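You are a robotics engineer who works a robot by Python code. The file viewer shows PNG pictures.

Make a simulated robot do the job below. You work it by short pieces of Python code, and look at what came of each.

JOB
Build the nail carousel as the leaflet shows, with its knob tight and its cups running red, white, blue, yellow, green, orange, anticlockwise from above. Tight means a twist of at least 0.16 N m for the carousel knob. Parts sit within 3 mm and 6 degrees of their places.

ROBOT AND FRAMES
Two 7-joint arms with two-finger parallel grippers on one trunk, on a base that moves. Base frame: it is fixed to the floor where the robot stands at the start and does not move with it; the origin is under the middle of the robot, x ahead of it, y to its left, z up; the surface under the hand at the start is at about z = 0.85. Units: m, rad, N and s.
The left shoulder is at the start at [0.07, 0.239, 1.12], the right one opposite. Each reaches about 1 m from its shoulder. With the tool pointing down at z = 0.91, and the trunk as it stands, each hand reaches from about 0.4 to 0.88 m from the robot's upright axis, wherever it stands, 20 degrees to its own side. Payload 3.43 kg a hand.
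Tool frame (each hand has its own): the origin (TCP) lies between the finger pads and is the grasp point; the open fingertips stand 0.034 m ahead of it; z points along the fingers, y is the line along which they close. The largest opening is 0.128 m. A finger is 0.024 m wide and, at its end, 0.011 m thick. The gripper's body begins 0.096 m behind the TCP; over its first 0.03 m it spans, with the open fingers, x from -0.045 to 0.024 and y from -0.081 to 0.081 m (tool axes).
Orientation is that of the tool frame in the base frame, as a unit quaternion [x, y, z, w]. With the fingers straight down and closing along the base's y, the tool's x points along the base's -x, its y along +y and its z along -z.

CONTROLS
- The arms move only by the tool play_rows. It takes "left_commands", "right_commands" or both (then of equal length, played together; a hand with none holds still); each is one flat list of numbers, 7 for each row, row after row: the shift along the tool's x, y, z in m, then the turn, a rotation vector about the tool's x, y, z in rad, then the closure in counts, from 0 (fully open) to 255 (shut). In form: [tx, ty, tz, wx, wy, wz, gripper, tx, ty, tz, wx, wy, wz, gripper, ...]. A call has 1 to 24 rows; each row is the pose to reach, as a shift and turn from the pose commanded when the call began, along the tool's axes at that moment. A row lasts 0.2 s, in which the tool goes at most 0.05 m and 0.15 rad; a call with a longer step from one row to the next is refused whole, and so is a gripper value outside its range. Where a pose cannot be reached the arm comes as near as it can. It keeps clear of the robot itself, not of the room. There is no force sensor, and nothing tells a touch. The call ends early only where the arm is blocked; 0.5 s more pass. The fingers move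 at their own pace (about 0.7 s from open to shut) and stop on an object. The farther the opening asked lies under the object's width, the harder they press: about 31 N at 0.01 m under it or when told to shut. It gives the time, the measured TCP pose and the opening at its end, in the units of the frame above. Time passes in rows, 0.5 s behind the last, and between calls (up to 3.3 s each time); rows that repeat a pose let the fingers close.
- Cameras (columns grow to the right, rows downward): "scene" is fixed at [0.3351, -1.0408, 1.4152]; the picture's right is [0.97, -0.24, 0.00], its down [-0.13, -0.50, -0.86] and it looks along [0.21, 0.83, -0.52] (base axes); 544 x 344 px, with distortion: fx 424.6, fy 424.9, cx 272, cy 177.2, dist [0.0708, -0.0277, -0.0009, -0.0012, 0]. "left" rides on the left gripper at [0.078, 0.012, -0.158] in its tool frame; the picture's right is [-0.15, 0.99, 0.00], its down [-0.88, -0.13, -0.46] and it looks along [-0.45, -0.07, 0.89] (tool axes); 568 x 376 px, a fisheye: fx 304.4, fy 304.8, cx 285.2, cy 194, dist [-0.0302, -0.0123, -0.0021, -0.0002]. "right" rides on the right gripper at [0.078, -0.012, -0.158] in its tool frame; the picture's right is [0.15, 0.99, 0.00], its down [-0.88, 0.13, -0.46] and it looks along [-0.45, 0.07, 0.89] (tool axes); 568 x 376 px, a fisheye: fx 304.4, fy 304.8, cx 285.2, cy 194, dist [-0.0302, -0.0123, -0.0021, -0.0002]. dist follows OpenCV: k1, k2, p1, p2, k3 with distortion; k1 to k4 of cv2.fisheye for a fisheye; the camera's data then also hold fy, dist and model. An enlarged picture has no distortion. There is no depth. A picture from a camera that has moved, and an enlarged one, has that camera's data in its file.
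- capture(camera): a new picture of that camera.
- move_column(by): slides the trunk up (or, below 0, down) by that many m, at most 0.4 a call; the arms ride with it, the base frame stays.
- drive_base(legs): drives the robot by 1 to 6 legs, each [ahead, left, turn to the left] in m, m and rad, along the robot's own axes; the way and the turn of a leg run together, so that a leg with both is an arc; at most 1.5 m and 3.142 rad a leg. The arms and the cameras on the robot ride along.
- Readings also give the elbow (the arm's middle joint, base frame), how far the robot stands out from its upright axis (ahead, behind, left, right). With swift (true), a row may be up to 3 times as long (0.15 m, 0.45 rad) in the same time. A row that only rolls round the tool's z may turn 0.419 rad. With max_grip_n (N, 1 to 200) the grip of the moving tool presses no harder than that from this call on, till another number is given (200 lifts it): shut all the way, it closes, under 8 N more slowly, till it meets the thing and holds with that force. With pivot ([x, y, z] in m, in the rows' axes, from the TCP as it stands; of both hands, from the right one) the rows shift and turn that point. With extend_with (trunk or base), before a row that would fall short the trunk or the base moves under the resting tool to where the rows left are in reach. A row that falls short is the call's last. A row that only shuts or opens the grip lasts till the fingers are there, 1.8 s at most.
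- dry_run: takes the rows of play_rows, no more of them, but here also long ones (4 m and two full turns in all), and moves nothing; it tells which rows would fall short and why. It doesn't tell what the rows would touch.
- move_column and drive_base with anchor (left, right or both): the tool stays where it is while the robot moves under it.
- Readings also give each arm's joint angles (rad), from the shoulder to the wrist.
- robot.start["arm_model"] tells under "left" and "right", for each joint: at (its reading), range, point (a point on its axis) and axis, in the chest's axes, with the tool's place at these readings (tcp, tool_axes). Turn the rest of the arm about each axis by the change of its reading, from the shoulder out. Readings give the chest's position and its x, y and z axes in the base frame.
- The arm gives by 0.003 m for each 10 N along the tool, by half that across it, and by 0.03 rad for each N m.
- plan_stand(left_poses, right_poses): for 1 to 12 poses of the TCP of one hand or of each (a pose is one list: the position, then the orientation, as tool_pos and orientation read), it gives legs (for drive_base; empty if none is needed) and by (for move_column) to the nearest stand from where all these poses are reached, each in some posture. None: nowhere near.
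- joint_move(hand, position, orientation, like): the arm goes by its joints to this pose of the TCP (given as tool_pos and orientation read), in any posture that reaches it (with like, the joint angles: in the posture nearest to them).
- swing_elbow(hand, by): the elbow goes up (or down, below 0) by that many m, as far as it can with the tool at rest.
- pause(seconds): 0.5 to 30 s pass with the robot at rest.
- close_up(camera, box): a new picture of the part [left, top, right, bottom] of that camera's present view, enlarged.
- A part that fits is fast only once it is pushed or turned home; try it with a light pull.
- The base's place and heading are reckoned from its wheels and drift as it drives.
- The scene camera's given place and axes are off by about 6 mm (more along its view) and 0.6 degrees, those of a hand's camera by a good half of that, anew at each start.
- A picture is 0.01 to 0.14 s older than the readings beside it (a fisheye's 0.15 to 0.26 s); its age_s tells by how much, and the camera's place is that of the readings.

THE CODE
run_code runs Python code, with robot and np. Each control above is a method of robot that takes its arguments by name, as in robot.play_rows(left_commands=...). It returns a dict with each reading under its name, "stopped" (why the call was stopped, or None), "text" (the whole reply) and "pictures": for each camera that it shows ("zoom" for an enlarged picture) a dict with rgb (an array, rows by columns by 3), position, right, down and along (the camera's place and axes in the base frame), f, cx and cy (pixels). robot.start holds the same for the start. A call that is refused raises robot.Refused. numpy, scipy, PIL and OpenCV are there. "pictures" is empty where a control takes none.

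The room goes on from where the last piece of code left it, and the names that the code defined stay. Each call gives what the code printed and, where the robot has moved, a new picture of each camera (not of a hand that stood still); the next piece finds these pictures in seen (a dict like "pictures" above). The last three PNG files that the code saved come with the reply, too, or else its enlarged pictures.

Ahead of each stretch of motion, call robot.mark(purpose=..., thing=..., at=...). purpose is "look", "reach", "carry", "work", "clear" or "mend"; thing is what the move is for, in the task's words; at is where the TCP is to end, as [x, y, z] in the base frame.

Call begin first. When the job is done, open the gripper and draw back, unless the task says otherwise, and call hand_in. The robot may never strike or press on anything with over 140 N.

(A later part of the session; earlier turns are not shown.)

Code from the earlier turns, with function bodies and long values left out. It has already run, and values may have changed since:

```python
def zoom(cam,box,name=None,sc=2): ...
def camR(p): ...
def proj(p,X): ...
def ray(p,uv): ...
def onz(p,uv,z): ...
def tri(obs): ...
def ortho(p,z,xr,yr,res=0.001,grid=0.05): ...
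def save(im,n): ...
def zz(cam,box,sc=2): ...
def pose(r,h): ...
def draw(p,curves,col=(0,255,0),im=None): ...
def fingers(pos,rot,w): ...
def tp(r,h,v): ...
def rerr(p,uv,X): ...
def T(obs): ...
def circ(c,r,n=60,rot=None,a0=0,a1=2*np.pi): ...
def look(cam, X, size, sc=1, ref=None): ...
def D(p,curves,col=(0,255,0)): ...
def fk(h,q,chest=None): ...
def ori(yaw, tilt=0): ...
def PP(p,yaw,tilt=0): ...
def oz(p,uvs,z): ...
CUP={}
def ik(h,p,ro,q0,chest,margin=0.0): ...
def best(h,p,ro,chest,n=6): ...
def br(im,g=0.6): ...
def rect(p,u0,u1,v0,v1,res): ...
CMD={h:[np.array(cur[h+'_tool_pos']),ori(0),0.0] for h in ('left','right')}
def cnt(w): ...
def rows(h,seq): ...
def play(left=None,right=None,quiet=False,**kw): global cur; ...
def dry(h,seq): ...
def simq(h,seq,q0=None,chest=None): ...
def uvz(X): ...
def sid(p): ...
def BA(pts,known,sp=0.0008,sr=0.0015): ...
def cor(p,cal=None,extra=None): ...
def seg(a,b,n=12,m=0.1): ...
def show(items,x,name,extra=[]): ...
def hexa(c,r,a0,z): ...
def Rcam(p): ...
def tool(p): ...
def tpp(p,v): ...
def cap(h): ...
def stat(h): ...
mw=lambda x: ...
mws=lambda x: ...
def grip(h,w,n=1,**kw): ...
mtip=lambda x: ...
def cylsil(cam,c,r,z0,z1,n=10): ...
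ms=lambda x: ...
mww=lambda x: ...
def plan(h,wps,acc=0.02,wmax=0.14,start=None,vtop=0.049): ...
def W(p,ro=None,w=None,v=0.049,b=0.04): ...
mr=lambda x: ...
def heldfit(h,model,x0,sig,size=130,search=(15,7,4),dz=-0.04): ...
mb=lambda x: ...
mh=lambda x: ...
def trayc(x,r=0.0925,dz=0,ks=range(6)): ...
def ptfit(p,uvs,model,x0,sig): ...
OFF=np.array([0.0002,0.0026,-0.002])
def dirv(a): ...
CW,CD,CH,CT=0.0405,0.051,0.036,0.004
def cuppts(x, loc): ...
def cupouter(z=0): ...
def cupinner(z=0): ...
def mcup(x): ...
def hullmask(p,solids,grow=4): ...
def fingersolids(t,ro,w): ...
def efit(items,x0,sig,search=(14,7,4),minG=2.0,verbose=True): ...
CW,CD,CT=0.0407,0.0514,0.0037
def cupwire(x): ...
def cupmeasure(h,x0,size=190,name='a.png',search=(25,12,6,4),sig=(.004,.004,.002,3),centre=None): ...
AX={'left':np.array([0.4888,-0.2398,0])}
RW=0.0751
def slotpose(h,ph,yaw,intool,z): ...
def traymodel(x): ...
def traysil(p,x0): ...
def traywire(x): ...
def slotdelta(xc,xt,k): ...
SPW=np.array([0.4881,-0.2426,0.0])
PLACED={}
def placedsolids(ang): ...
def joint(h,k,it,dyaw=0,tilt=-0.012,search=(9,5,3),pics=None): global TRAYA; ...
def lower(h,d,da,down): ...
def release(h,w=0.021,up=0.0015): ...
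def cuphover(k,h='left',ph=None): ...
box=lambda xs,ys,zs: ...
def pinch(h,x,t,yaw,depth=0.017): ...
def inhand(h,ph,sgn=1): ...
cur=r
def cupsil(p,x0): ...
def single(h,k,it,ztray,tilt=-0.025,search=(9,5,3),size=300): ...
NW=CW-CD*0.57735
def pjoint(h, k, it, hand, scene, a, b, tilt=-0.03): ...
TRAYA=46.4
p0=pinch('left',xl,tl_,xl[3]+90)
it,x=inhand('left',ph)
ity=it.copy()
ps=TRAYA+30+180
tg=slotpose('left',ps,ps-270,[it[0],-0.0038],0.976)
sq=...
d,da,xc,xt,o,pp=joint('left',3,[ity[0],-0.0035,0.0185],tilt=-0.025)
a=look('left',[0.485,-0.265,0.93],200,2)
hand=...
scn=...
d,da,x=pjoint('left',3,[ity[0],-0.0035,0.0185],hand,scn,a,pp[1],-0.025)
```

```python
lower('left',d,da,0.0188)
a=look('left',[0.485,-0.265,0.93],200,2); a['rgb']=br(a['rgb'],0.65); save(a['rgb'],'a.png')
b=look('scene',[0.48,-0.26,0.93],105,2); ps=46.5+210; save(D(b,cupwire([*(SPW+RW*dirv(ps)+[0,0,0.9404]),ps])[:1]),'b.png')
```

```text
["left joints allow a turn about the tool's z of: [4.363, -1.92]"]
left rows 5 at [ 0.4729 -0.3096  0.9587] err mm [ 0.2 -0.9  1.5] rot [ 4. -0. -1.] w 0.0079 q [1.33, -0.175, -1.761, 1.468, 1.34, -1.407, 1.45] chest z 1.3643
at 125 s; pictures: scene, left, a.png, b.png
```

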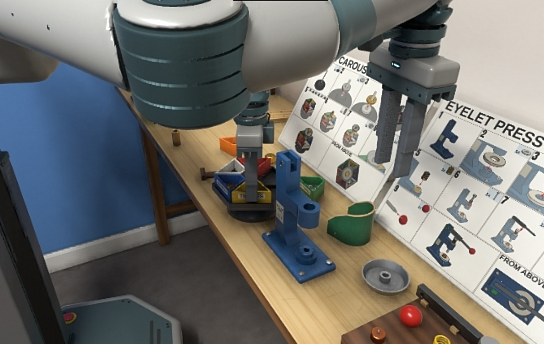

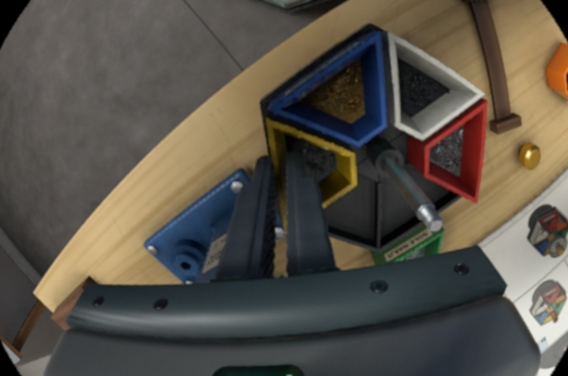

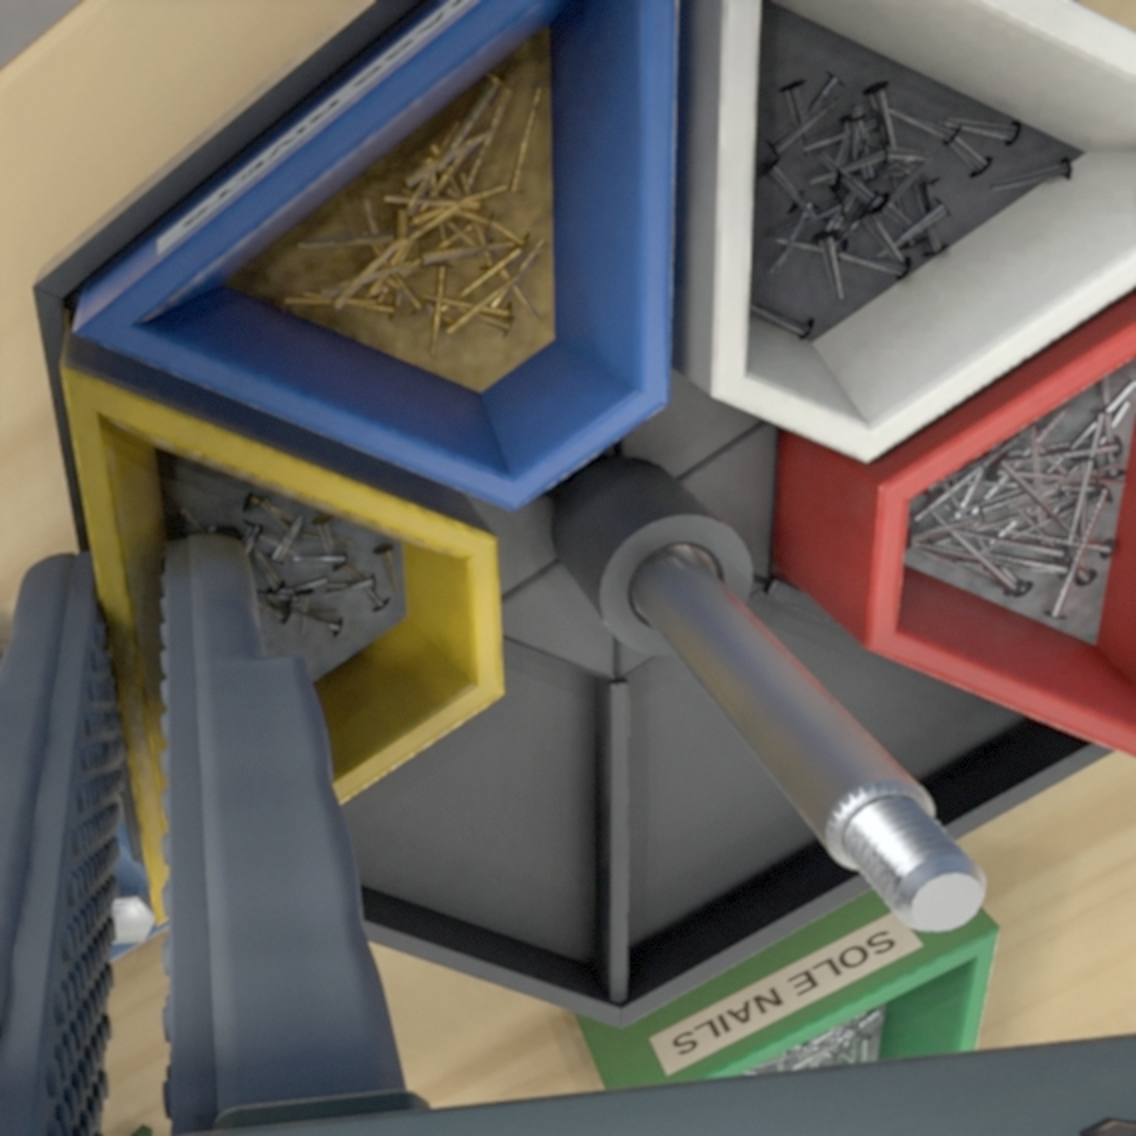

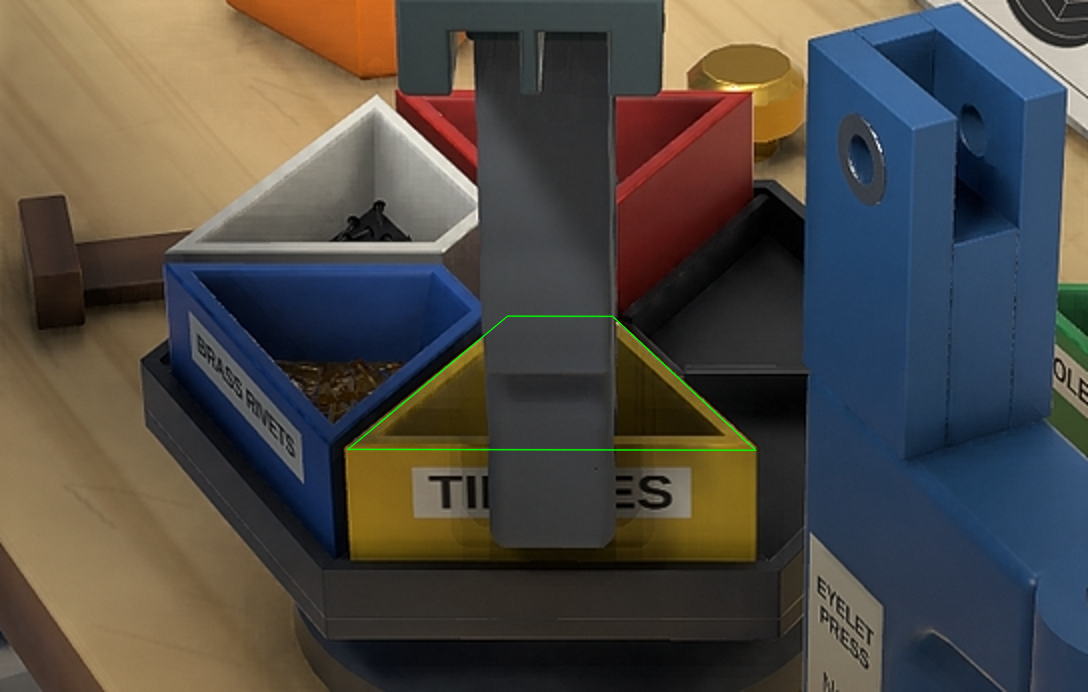

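```python
robot.mark(purpose='clear',thing='yellow cup',at=[0.473,-0.309,1.05])
release('left',up=0.001); PLACED['yellow']=3; TRAYA=46.5
hv,ph=cuphover('green'); p0=CMD['left'][0]
sq=plan('left',[W([p0[0],p0[1],1.06],b=0.035),W(hv+[0,0,0.10],ori(ph+90),0.021,b=0.04),W(hv)]); dry('left',sq)
robot.mark(purpose='reach',thing='green cup',at=list(hv-[0,0,0.031]))
play(left=sq)
GRAZE=True
mw_,ph=CUP['green']; al,xl,tl_,rol=cupmeasure('left',[*(mw_+[0.0015,0.0015,-0.0005]),ph],search=(20,10,6,4),sig=(.004,.004,.0005,2),name='a.png'); print(xl[:3]-tl_)
b=look('scene',[0.48,-0.26,0.93],105,2); save(b['rgb'],'b.png')
```

```text
open 0.0211
left 15 every row is in reach
["left joints allow a turn about the tool's z of: [2.793, -3.142]"]
left rows 15 at [ 0.6206 -0.2247  0.9336] err mm [-0.1 -0.7 -0.4] rot [ 0. -3. -2.] w 0.0211 q [1.337, -0.049, -1.758, 1.168, 1.414, -1.318, -0.07] chest z 1.3657
left camTCP [ 0.6214 -0.2252  0.9338] -cmd mm [ 0.7 -1.2 -0.2] rot [ 1.1 -4.  -2. ]
fit [   0.618    -0.2273    0.8868 -165.6287] n 75 inl 0.92 med 0.46
[-0.0034 -0.0021 -0.047 ]
at 129 s; pictures: scene, left, a.png, b.png
```

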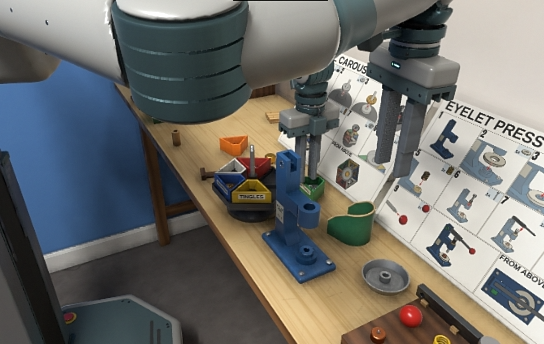

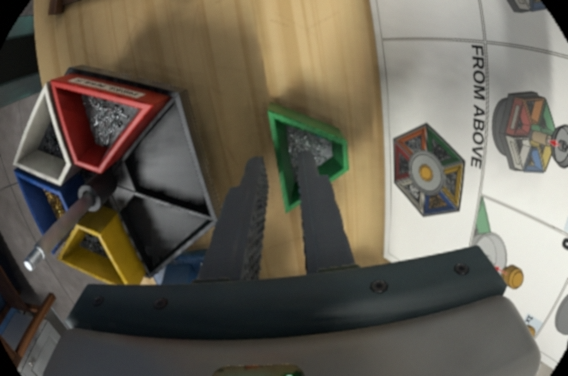

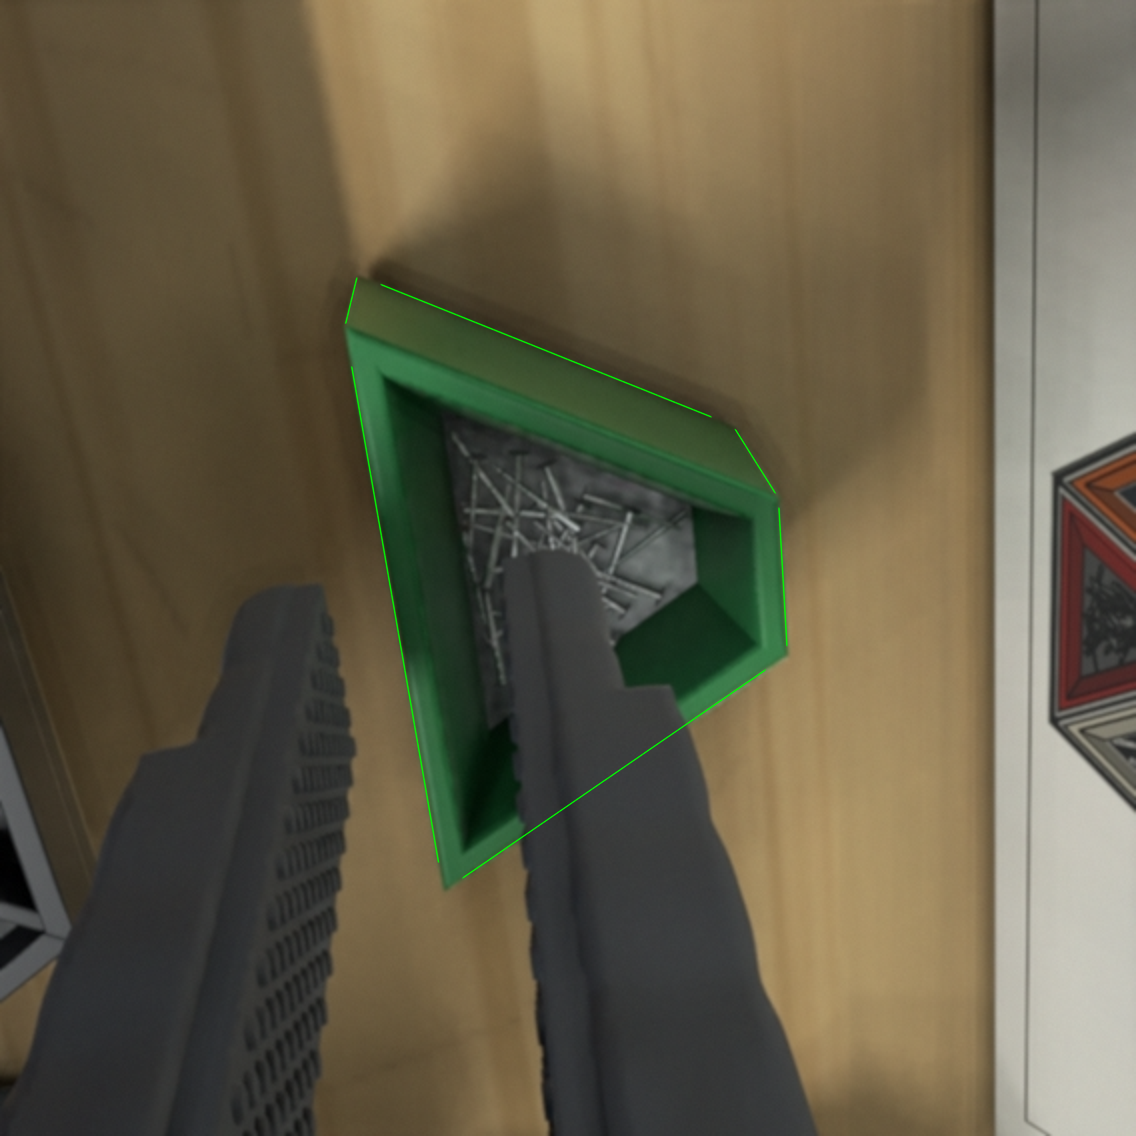

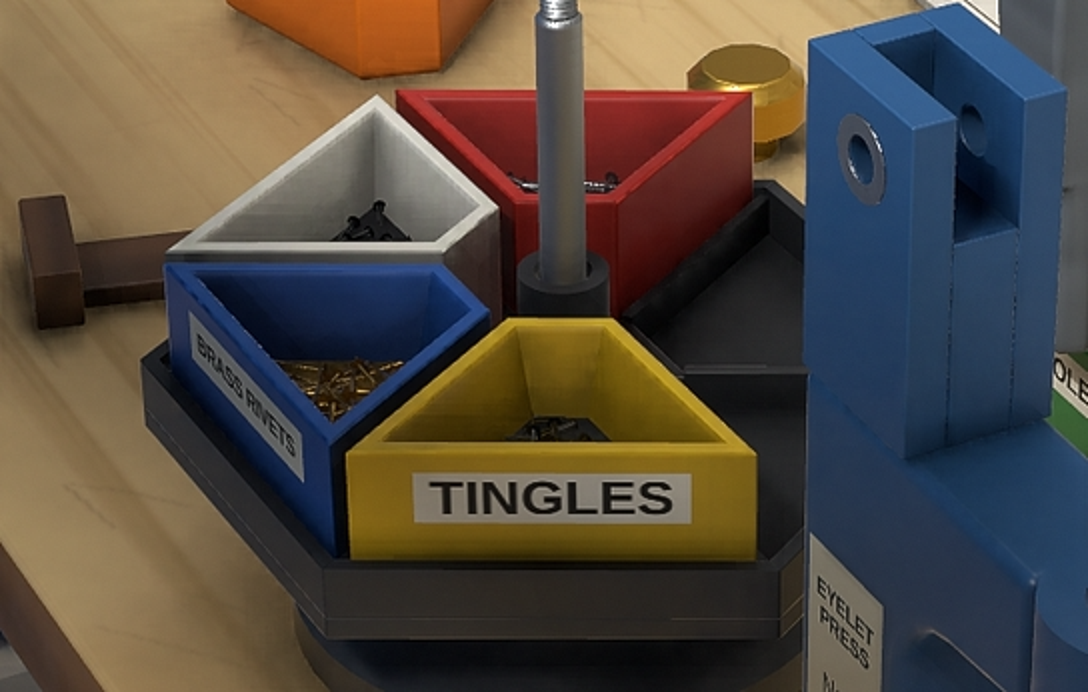

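```python
p0=pinch('left',xl,tl_,xl[3]+90); ph=xl[3]
it,x=inhand('left',ph); itg=it.copy()
assert 0.006<cur['left_grip_width']<0.011
ps=TRAYA+30+240
tg=slotpose('left',ps,ps-270,[it[0],-0.0038],0.976)+[0.0003,0.0003,0]; print(tg)
sq=plan('left',[W(p0+[0,0,0.015],v=0.012,b=0),W([p0[0],p0[1],0.985],ori(-62),b=0.03),W([0.595,-0.255,1.02],ori(-10),b=0.03),W(tg+0.007*dirv(ps)+[0,0,0.035],ori(ps-270),b=0.015),W(tg,v=0.012)]); dry('left',sq)
from scipy.spatial import ConvexHull
PT2=np.array([(0.510,-0.363),(0.5197,-0.399),(0.5497,-0.392),(0.5402,-0.3554)])+OFF[:2]
def dpoly(P,Q):
    A=np.vstack([seg(P[i],P[(i+1)%len(P)],20,0) for i in range(len(P))]); B=np.vstack([seg(Q[i],Q[(i+1)%len(Q)],20,0) for i in range(len(Q))])
    return np.linalg.norm(A[:,None]-B[None],axis=-1).min()
for p_,r_,g_ in sq:
    cp=p_+r_.apply([[-CW,-0.004,0],[CW,-0.004,0],[NW,CD-0.004,0],[-NW,CD-0.004,0]])
    print(p_.round(3),round(dpoly(cp[:,:2],PT2),3),round(dpoly(cp[:,:2],circ([*AX['left']],0.005,6)[:,:2]),3))
```

```text
["left joints allow a turn about the tool's z of: [2.793, -3.142]"]
left rows 4 at [ 0.6215 -0.2246  0.9039] err mm [ 0.2  0.4 -0.1] rot [ 2. -1.  0.] w 0.008 q [1.292, -0.07, -1.768, 1.103, 1.388, -1.29, -0.093] chest z 1.3658
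left camTCP [ 0.6212 -0.2277  0.9053] -cmd mm [-0.1 -2.7  1.3] rot [ 1.8 -1.9  1.8]
left camTCP [ 0.6212 -0.2277  0.9053] -cmd mm [-0.1 -2.7  1.3] rot [ 1.8 -1.9  1.8]
fit [   0.6167   -0.2281    0.8869 -165.5928] n 62 inl 0.74 med 0.58
in tool [ 0.0007 -0.0045  0.0184]
[ 0.5413 -0.2881  0.976 ]
left 22 every row is in reach
[ 0.621 -0.225  0.912] 0.123 0.123
[ 0.621 -0.225  0.924] 0.124 0.123
[ 0.621 -0.225  0.946] 0.127 0.121
[ 0.619 -0.228  0.98 ] 0.128 0.113
[ 0.616 -0.231  0.989] 0.129 0.103
[ 0.613 -0.234  0.995] 0.13 0.095
[ 0.61  -0.238  1.   ] 0.129 0.086
[ 0.606 -0.243  1.005] 0.124 0.077
[ 0.602 -0.247  1.009] 0.118 0.069
[ 0.597 -0.252  1.013] 0.109 0.063
[ 0.592 -0.256  1.015] 0.099 0.059
[ 0.586 -0.261  1.017] 0.088 0.057
[ 0.58  -0.266  1.017] 0.077 0.057
[ 0.574 -0.272  1.016] 0.067 0.052
[ 0.567 -0.277  1.015] 0.057 0.044
[ 0.56  -0.282  1.014] 0.049 0.034
[ 0.554 -0.287  1.012] 0.04 0.028
[ 0.55  -0.289  1.009] 0.035 0.026
[ 0.547 -0.291  1.006] 0.033 0.025
[ 0.544 -0.291  0.995] 0.034 0.023
[ 0.542 -0.289  0.984] 0.036 0.021
[ 0.541 -0.288  0.976] 0.037 0.019
at 131 s; pictures: scene, left, a.png
```

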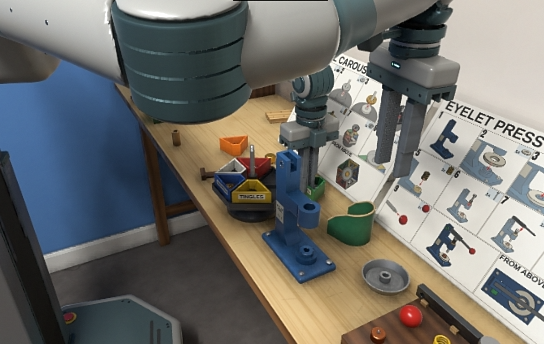

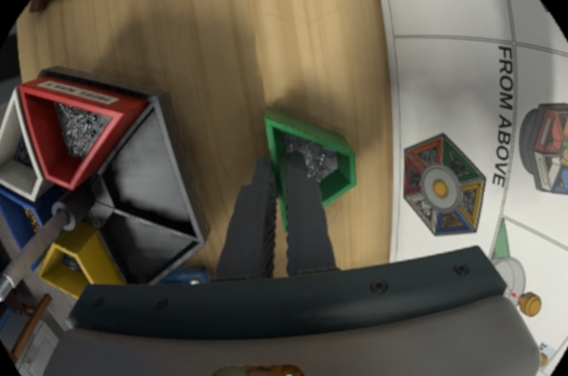

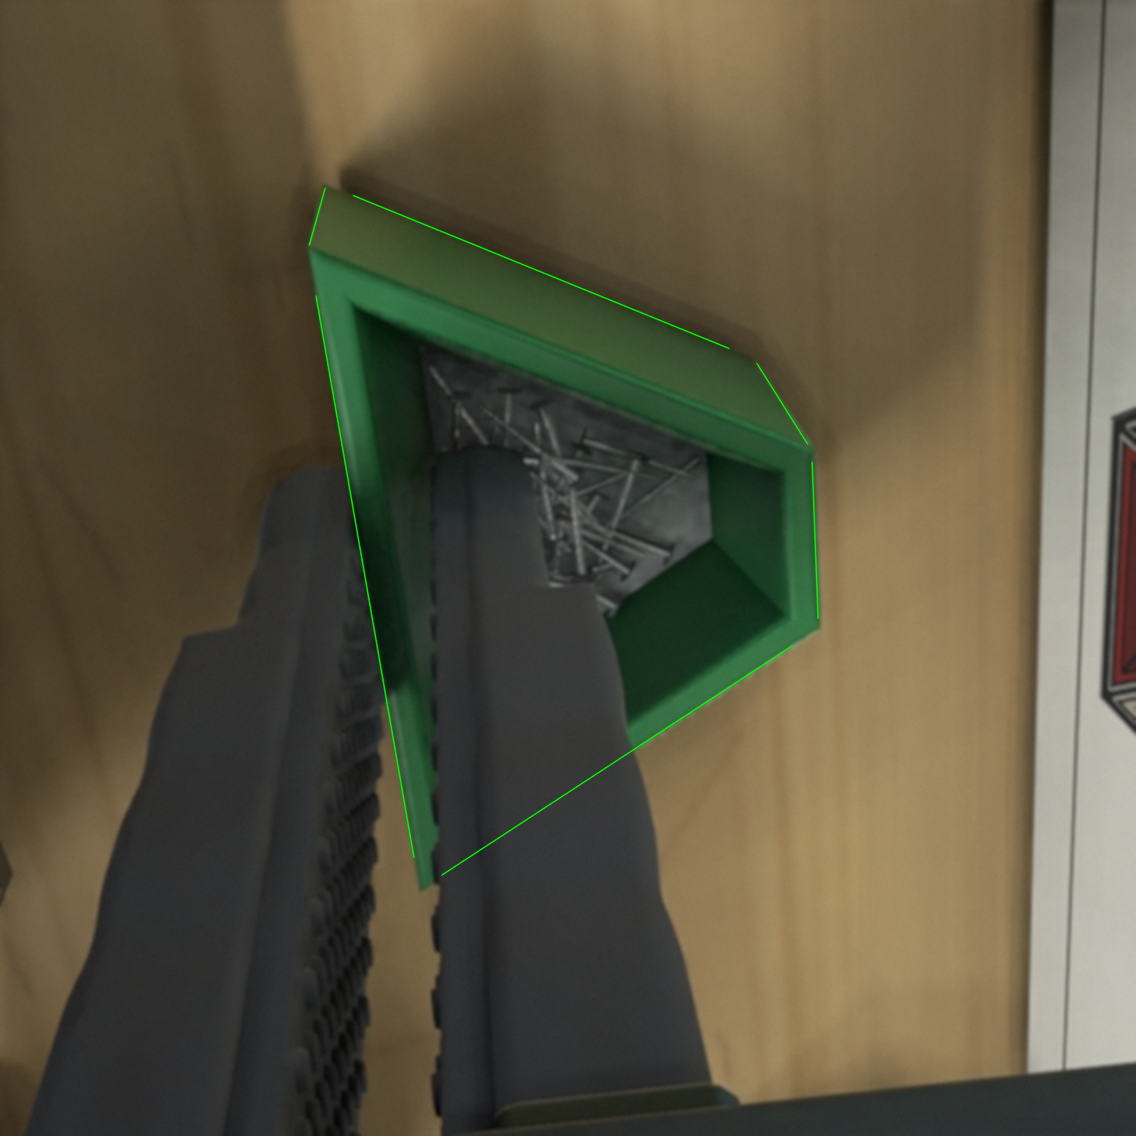

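```python
sq=plan('left',[W(p0+[0,0,0.015],v=0.012,b=0),W([p0[0],p0[1],0.985],ori(-62),b=0.03),W([0.595,-0.255,1.025],ori(-10),b=0.03),W(tg+0.007*dirv(ps)+[0,0,0.044],ori(ps-270),b=0.012),W(tg,v=0.012)]); print(len(sq))
robot.mark(purpose='carry',thing='green cup',at=list(tg-[0,0,0.018]))
play(left=sq)
a=look('left',SPW+0.022*dirv(ps)+[0,0,0.93],215,2); a['rgb']=br(a['rgb'],0.65); save(a['rgb'],'a.png')
b=look('scene',[0.50,-0.26,0.935],95,2); b['rgb']=br(b['rgb'],0.8); save(b['rgb'],'b.png')
c=look('right',[0.525,-0.27,0.93],70,2); c['rgb']=br(c['rgb'],0.7); save(c['rgb'],'c.png')
```

```text
23
["left joints allow a turn about the tool's z of: [5.236, -0.698]"]
left rows 23 at [ 0.542  -0.2887  0.9751] err mm [ 0.7 -0.6 -0.9] rot [ 5. -2. -4.] w 0.0079 q [1.335, -0.127, -1.667, 1.344, 1.347, -1.457, 2.304] chest z 1.3611
at 136 s; pictures: scene, left, a.png, b.png, c.png
```

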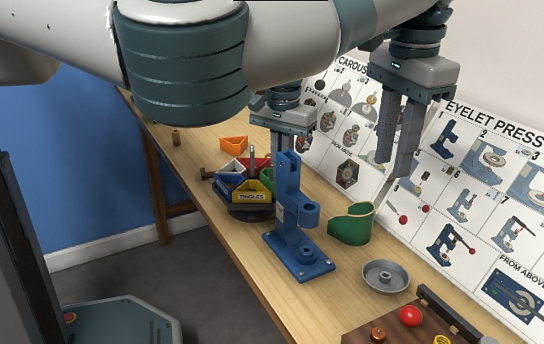

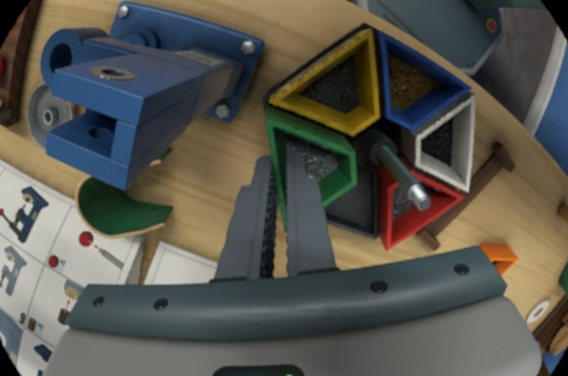

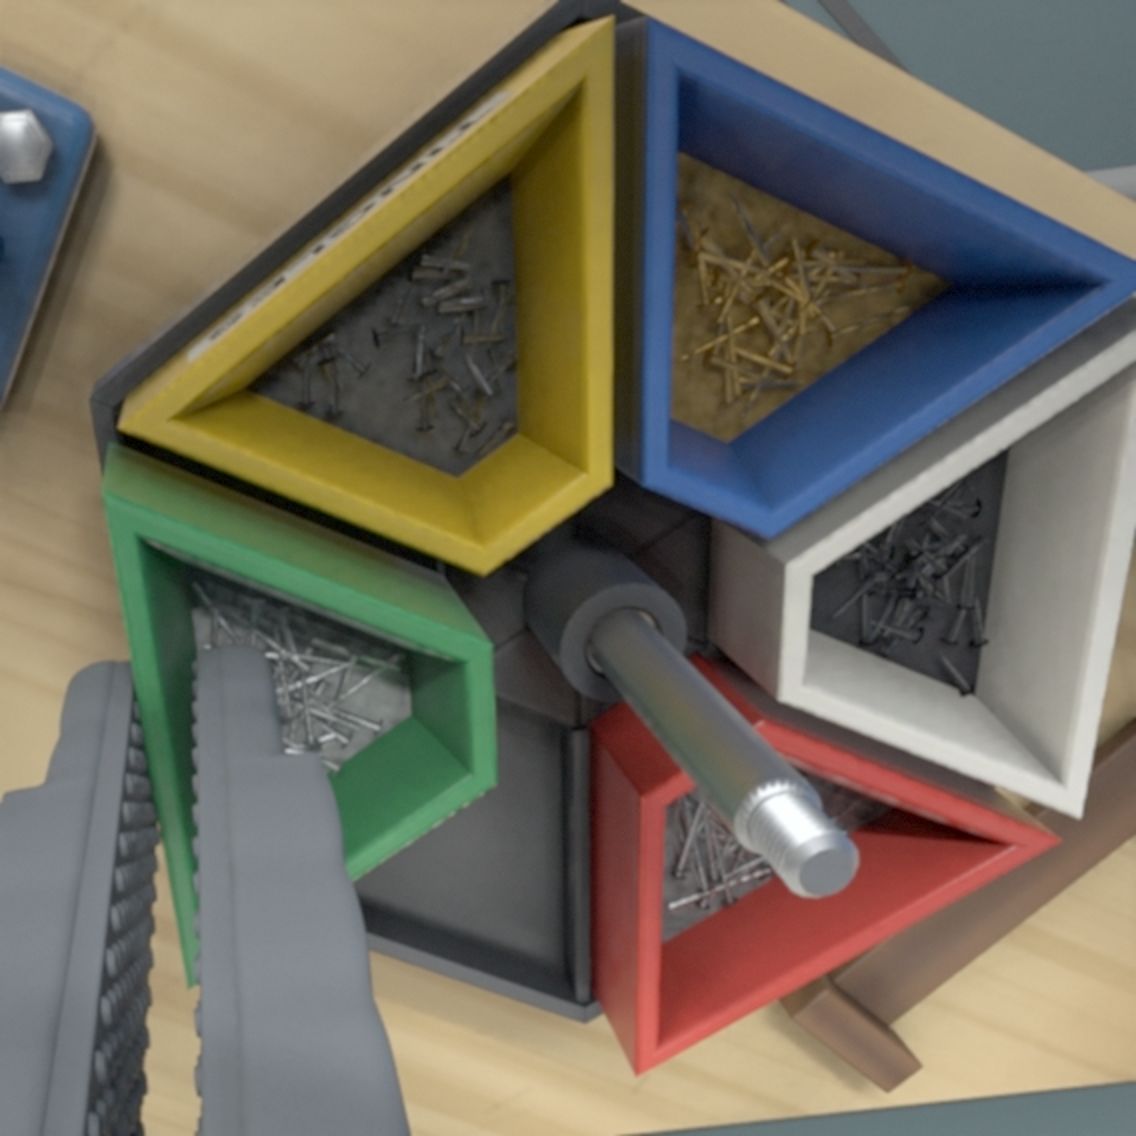

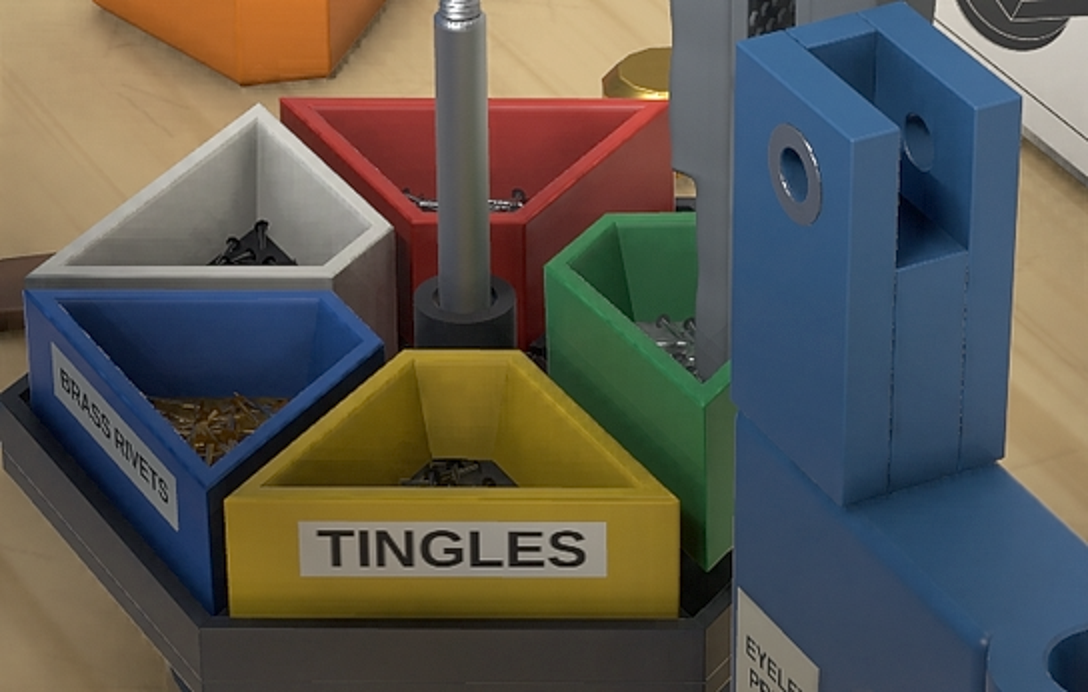

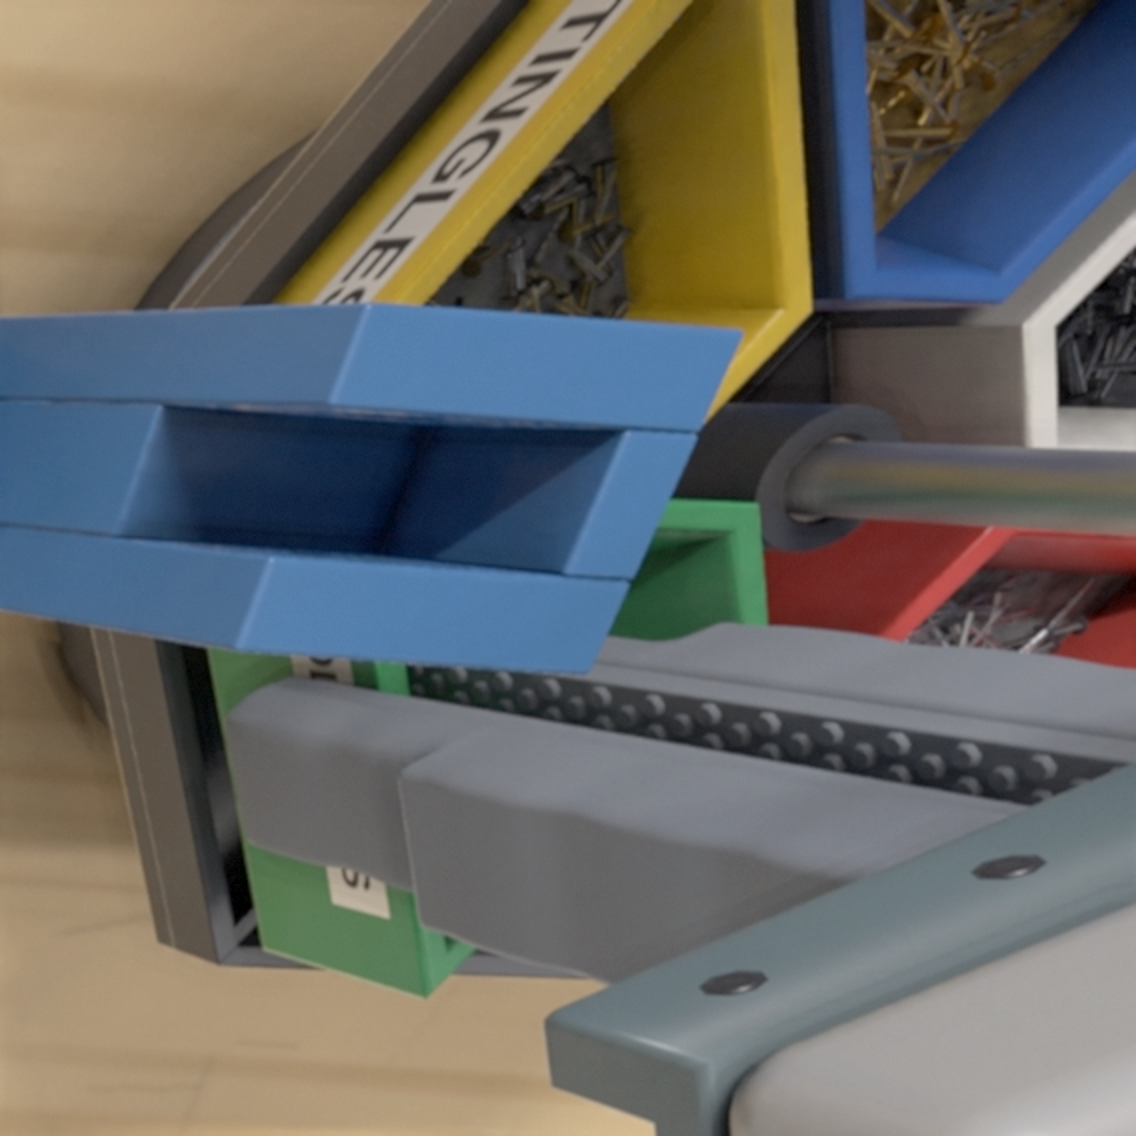

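```python
hand=[('tray',(0.0922,4,0),(92,399)),('tray',(0.0922,0,0),(587,1021)),('tray',(0.088,4,0),(115,406)),('tray',(0.088,0,0),(583,1002)),
 ('tray',(0,0,0.023),(622,637)),('axis',1.0114,(826,871)),
 ('cup',[0,-CW,0],(104,496)),('cup',[0,-CW,-CH],(112,444)),('cup',[-CD,-NW,0],(493,645)),('cup',[-CD,NW,0],(497,787)),('cup',[0,CW,0],(192,988)),('cupedge',[[0,CW,0],[-CD,NW,0]],(352,882))]
scn=[('tray',(0.0922,3,0),(200,628)),('tray',(0.0922,4,0),(696,628)),('tray',(0,0,0.023),(465,299)),
 ('cup',[0,-CW,0],(706,404)),('cup',[0,-CW,-CH],(708,570)),('cup',[-CD,-NW,0],(545,265)),('cup',[-CD,NW,0],(606,213))]
d,da,x=pjoint('left',4,[itg[0],-0.0038,0.019],hand,scn,a,b,-0.025)
```

```text
left camTCP [ 0.543  -0.2896  0.9749] -cmd mm [ 1.7 -1.5 -1.1] rot [ 5.1 -2.9 -2.9]
res [-0.5 -0.9 -1.  -0.6 -0.1  0.2  0.6  0.4  0.5  1.8  0.1 -0.1  0.2  0.
  0.3  0.2 -0.3  0.7  0.2 -1.5 -0.2  0.1  0.4 -0.5  0.2  3.9  0.4 -0.6
 -0.5  0.  -0.3  0.1  0.5  0.4 -0.6 -0.5  0.3 -0.1]
cup [  0.5438  -0.2941   0.9584 316.4652  -0.0228   0.0017] tray [ 0.4879 -0.2424  0.9141 46.3934] [-0.0032 -0.0015] off [ 0.0019  0.002  -0.0023] in tool [ 0.     -0.0037  0.0189]
shift mm [-2.13  0.35] radial -1.78 tang -1.22 turn -0.07 bottom over rim 8.3
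narrow bottom r 25.5 over rim 7.1
at 136 s; pictures: none, as the robot has not moved
```

```python
lower('left',d,da,0.018)
a=look('left',SPW+0.022*dirv(ps)+[0,0,0.93],225,2); a['rgb']=br(a['rgb'],0.65); save(a['rgb'],'a.png')
b=look('scene',[0.50,-0.26,0.935],95,2); save(D(b,cupwire([*(SPW+RW*dirv(ps)+[0,0,0.9404]),ps])[:1]),'b.png')
```

```text
["left joints allow a turn about the tool's z of: [5.236, -0.698]"]
left rows 5 at [ 0.5391 -0.2889  0.9583] err mm [-0.  -1.1  0.3] rot [ 5. -2. -2.] w 0.0079 q [1.312, -0.129, -1.689, 1.333, 1.332, -1.431, 2.304] chest z 1.3624
at 137 s; pictures: scene, left, a.png, b.png
```

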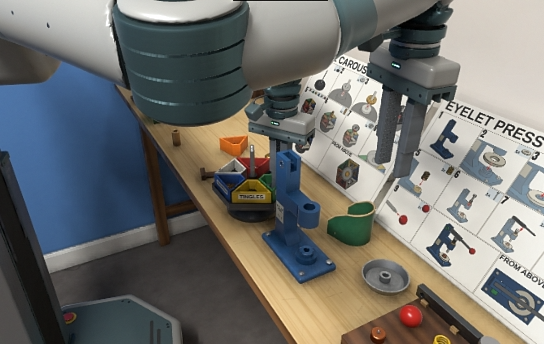

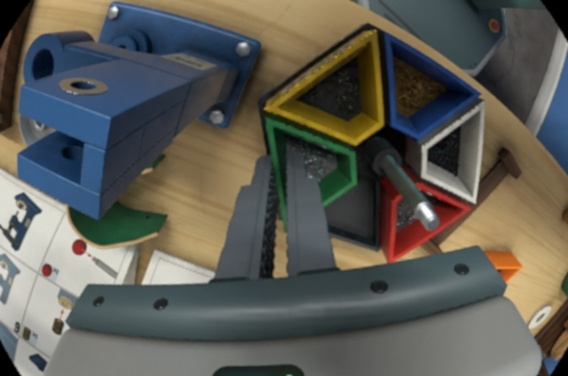

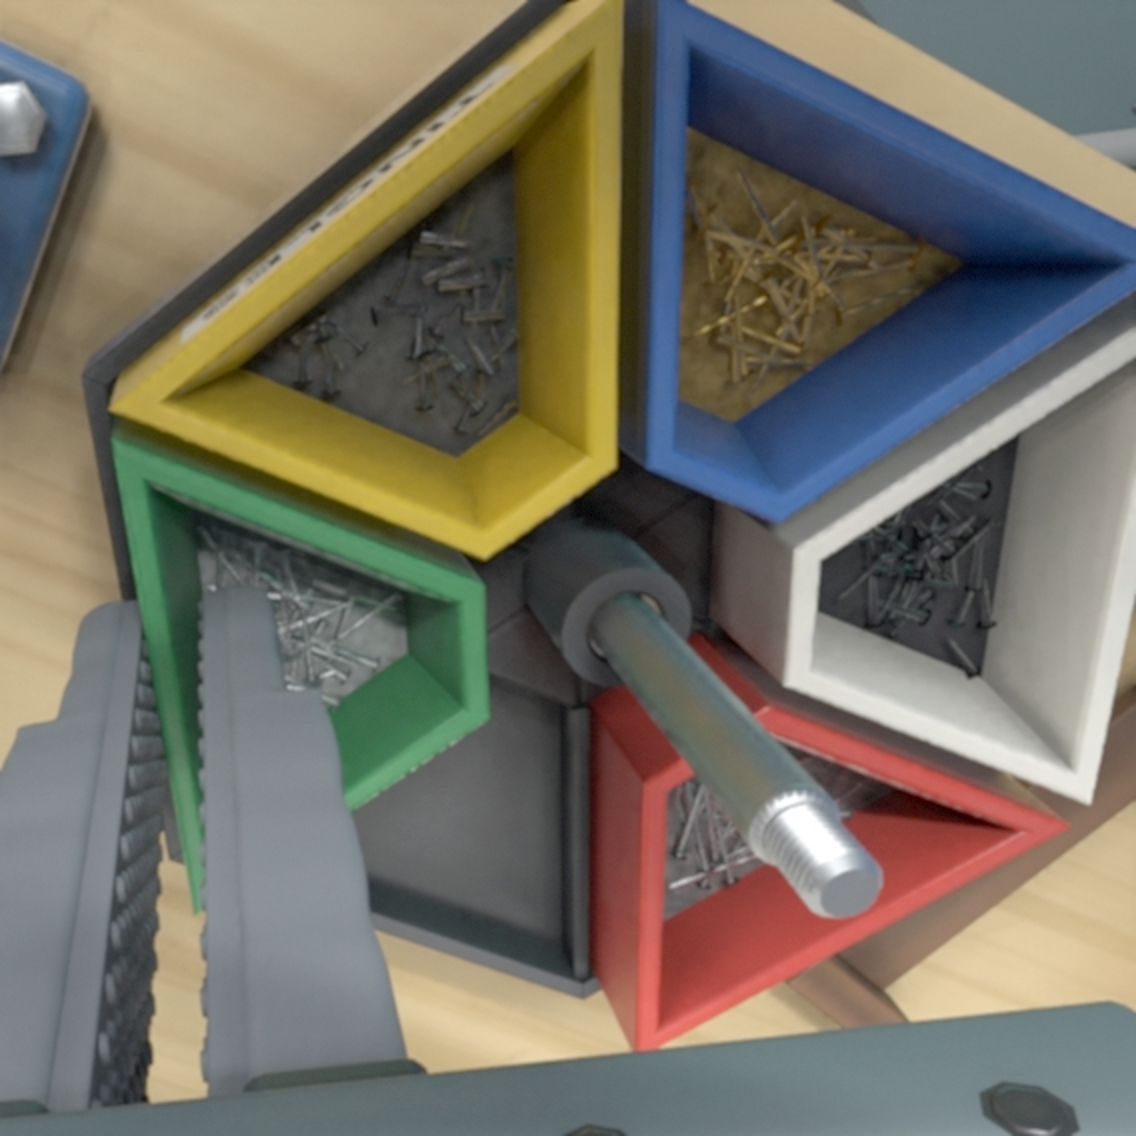

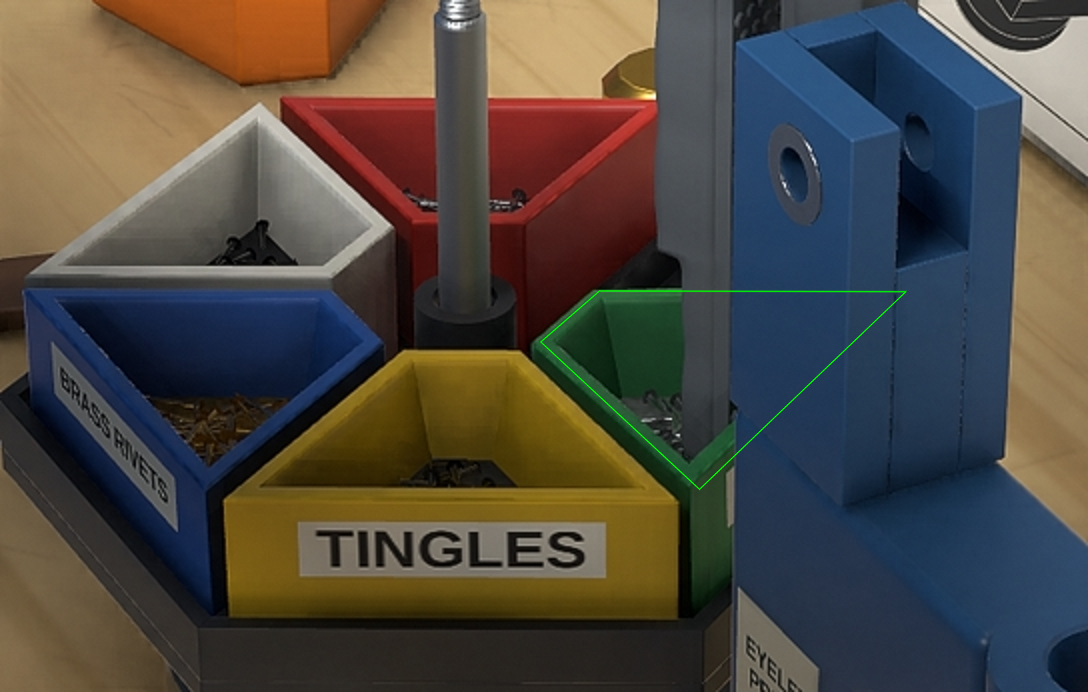

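```python
robot.mark(purpose='clear',thing='green cup',at=[0.539,-0.288,1.05])
release('left',up=0.001); PLACED['green']=4; TRAYA=46.4
hv,ph=cuphover('orange'); p0=CMD['left'][0]
sq=plan('left',[W([p0[0],p0[1],1.065],b=0.035),W(hv+[0,0,0.09],ori(ph-90),0.021,b=0.05),W(hv)]); dry('left',sq)
robot.mark(purpose='reach',thing='orange cup',at=list(hv-[0,0,0.031]))
play(left=sq)
GRAZE=True
mw_,ph=CUP['orange']; al,xl,tl_,rol=cupmeasure('left',[*(mw_+[0.001,0.0015,-0.0005]),ph],search=(20,10,6,4),sig=(.004,.004,.0005,2),name='a.png'); print(xl[:3]-tl_)
b=look('scene',[0.49,-0.25,0.93],105,2); save(b['rgb'],'b.png')
```

```text
open 0.0214
left 14 every row is in reach
["left joints allow a turn about the tool's z of: [4.538, -1.745]"]
left rows 14 at [0.4964 0.064  0.9335] err mm [ 0.5  1.  -0.5] rot [-2.  0.  4.] w 0.0214 q [1.299, 0.691, -1.778, 2.025, 1.201, -1.328, 1.4] chest z 1.366
left camTCP [0.4968 0.0622 0.9347] -cmd mm [ 0.9 -0.7  0.7] rot [2.  0.5 5.9]
fit [ 0.4958  0.0662  0.8852 90.0239] n 67 inl 0.81 med 0.65
[-0.001   0.0039 -0.0495]
at 142 s; pictures: scene, left, a.png, b.png
```

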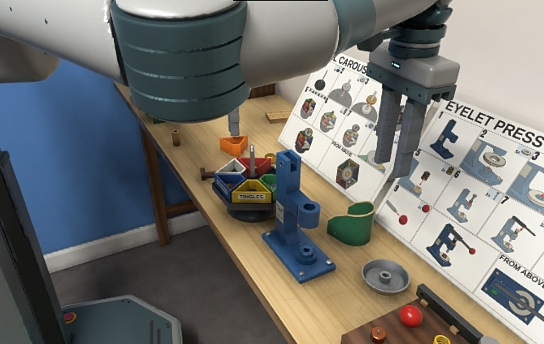

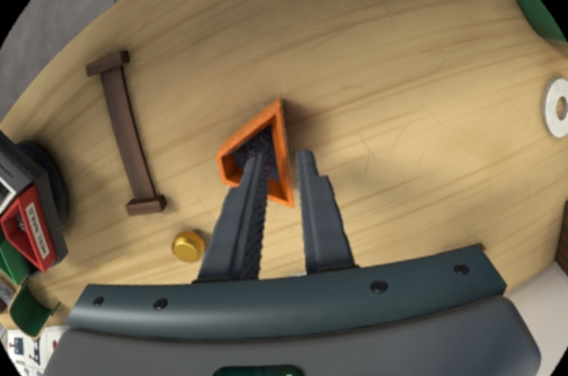

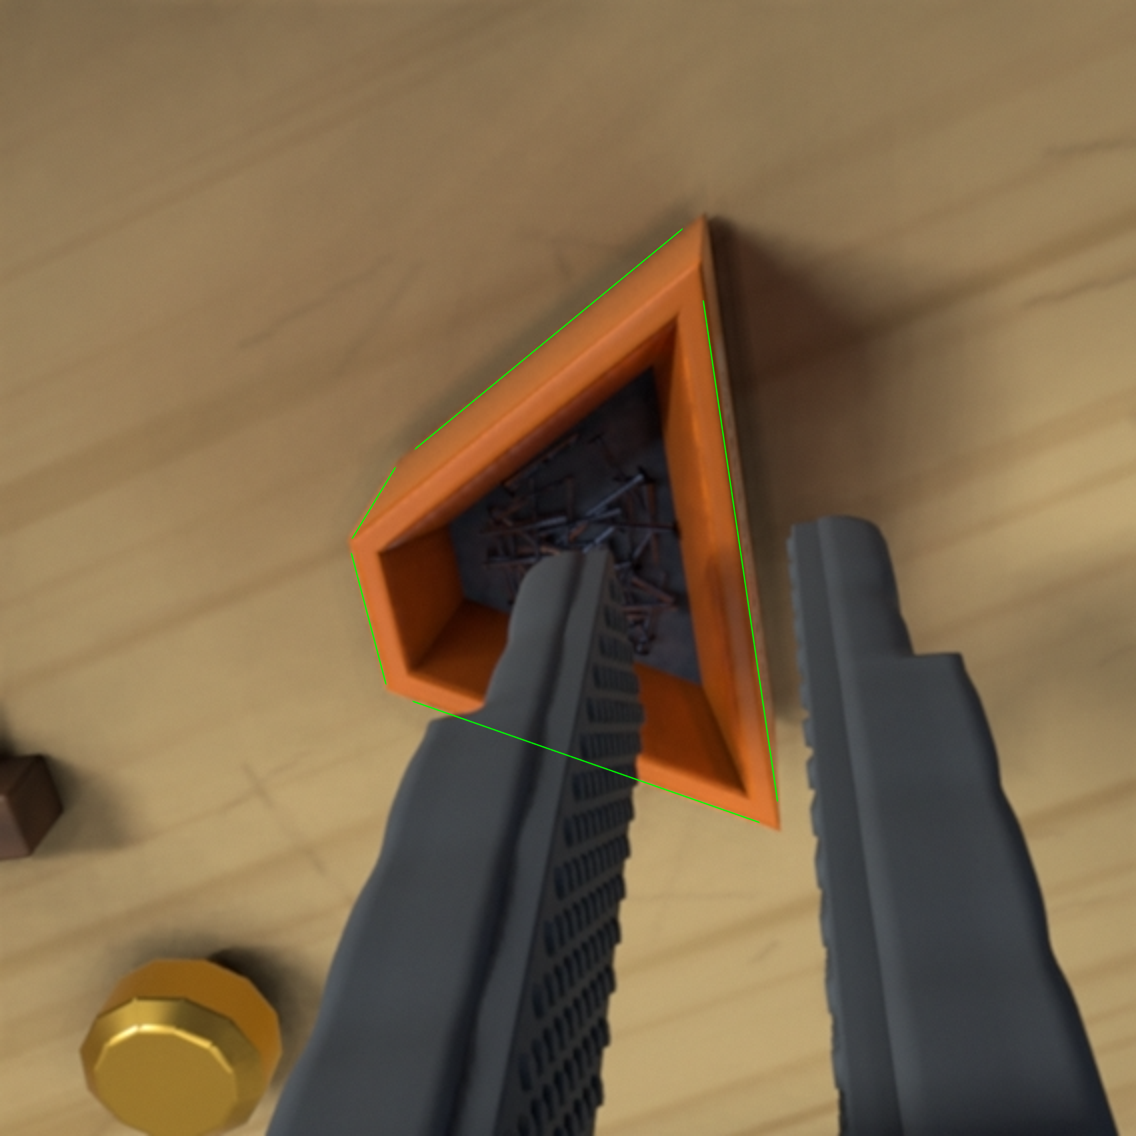

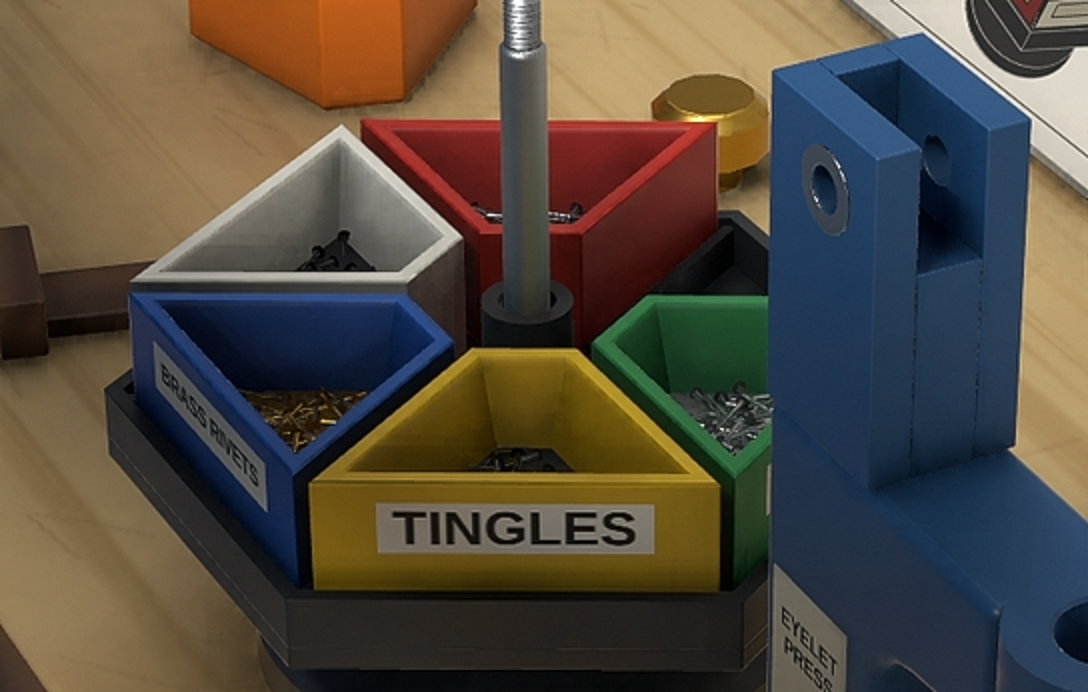

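```python
xl[2]+=0.001; xl[0]-=0.0003
p0=pinch('left',xl,tl_,xl[3]-90-0.2); ph=xl[3]
it,x=inhand('left',ph); ito=it.copy()
assert 0.006<cur['left_grip_width']<0.011
ps=TRAYA+30+300-360
tg=slotpose('left',ps,ps-90,[it[0],0.0038],0.976); print(tg)
sq=plan('left',[W(p0+[0,0,0.015],v=0.012,b=0),W([p0[0],p0[1],1.0],b=0.04),W(tg+0.012*dirv(ps)+[0,0,0.046],ori(ps-90),b=0.015),W(tg+0.007*dirv(ps)+[0,0,0.02],v=0.012,b=0.005),W(tg,v=0.010)]); dry('left',sq)
robot.mark(purpose='carry',thing='orange cup',at=list(tg-[0,0,0.018]))
play(left=sq)
a=look('left',SPW+0.022*dirv(ps)+[0,0,0.93],235,2); a['rgb']=br(a['rgb'],0.65); save(a['rgb'],'a.png')
b=look('scene',[0.50,-0.24,0.935],95,2); b['rgb']=br(b['rgb'],0.8); save(b['rgb'],'b.png')
c=look('right',[0.545,-0.225,0.93],80,2); c['rgb']=br(c['rgb'],0.7); save(c['rgb'],'c.png')
```

```text
["left joints allow a turn about the tool's z of: [4.538, -1.745]"]
left rows 5 at [0.497  0.0622 0.9032] err mm [ 2.4 -0.5  0.7] rot [-4.  2.  5.] w 0.0087 q [1.246, 0.677, -1.792, 1.977, 1.154, -1.293, 1.388] chest z 1.3661
left camTCP [0.4957 0.0616 0.9035] -cmd mm [ 1.1 -1.1  1. ] rot [0.1 1.  3.6]
left camTCP [0.4957 0.0616 0.9035] -cmd mm [ 1.1 -1.1  1. ] rot [0.1 1.  3.6]
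fit [ 0.496   0.0653  0.8851 89.806 ] n 46 inl 0.93 med 0.24
in tool [-0.0003  0.0037  0.0185]
[ 0.5571 -0.2194  0.976 ]
left 19 every row is in reach
["left joints allow a turn about the tool's z of: [3.142, -3.142]"]
left rows 19 at [ 0.5568 -0.22    0.9751] err mm [-0.3 -0.6 -0.9] rot [ 1. -6. -2.] w 0.0084 q [1.403, 0.021, -1.758, 1.482, 1.408, -1.368, 0.208] chest z 1.3637
at 148 s; pictures: scene, left, a.png, b.png, c.png
```

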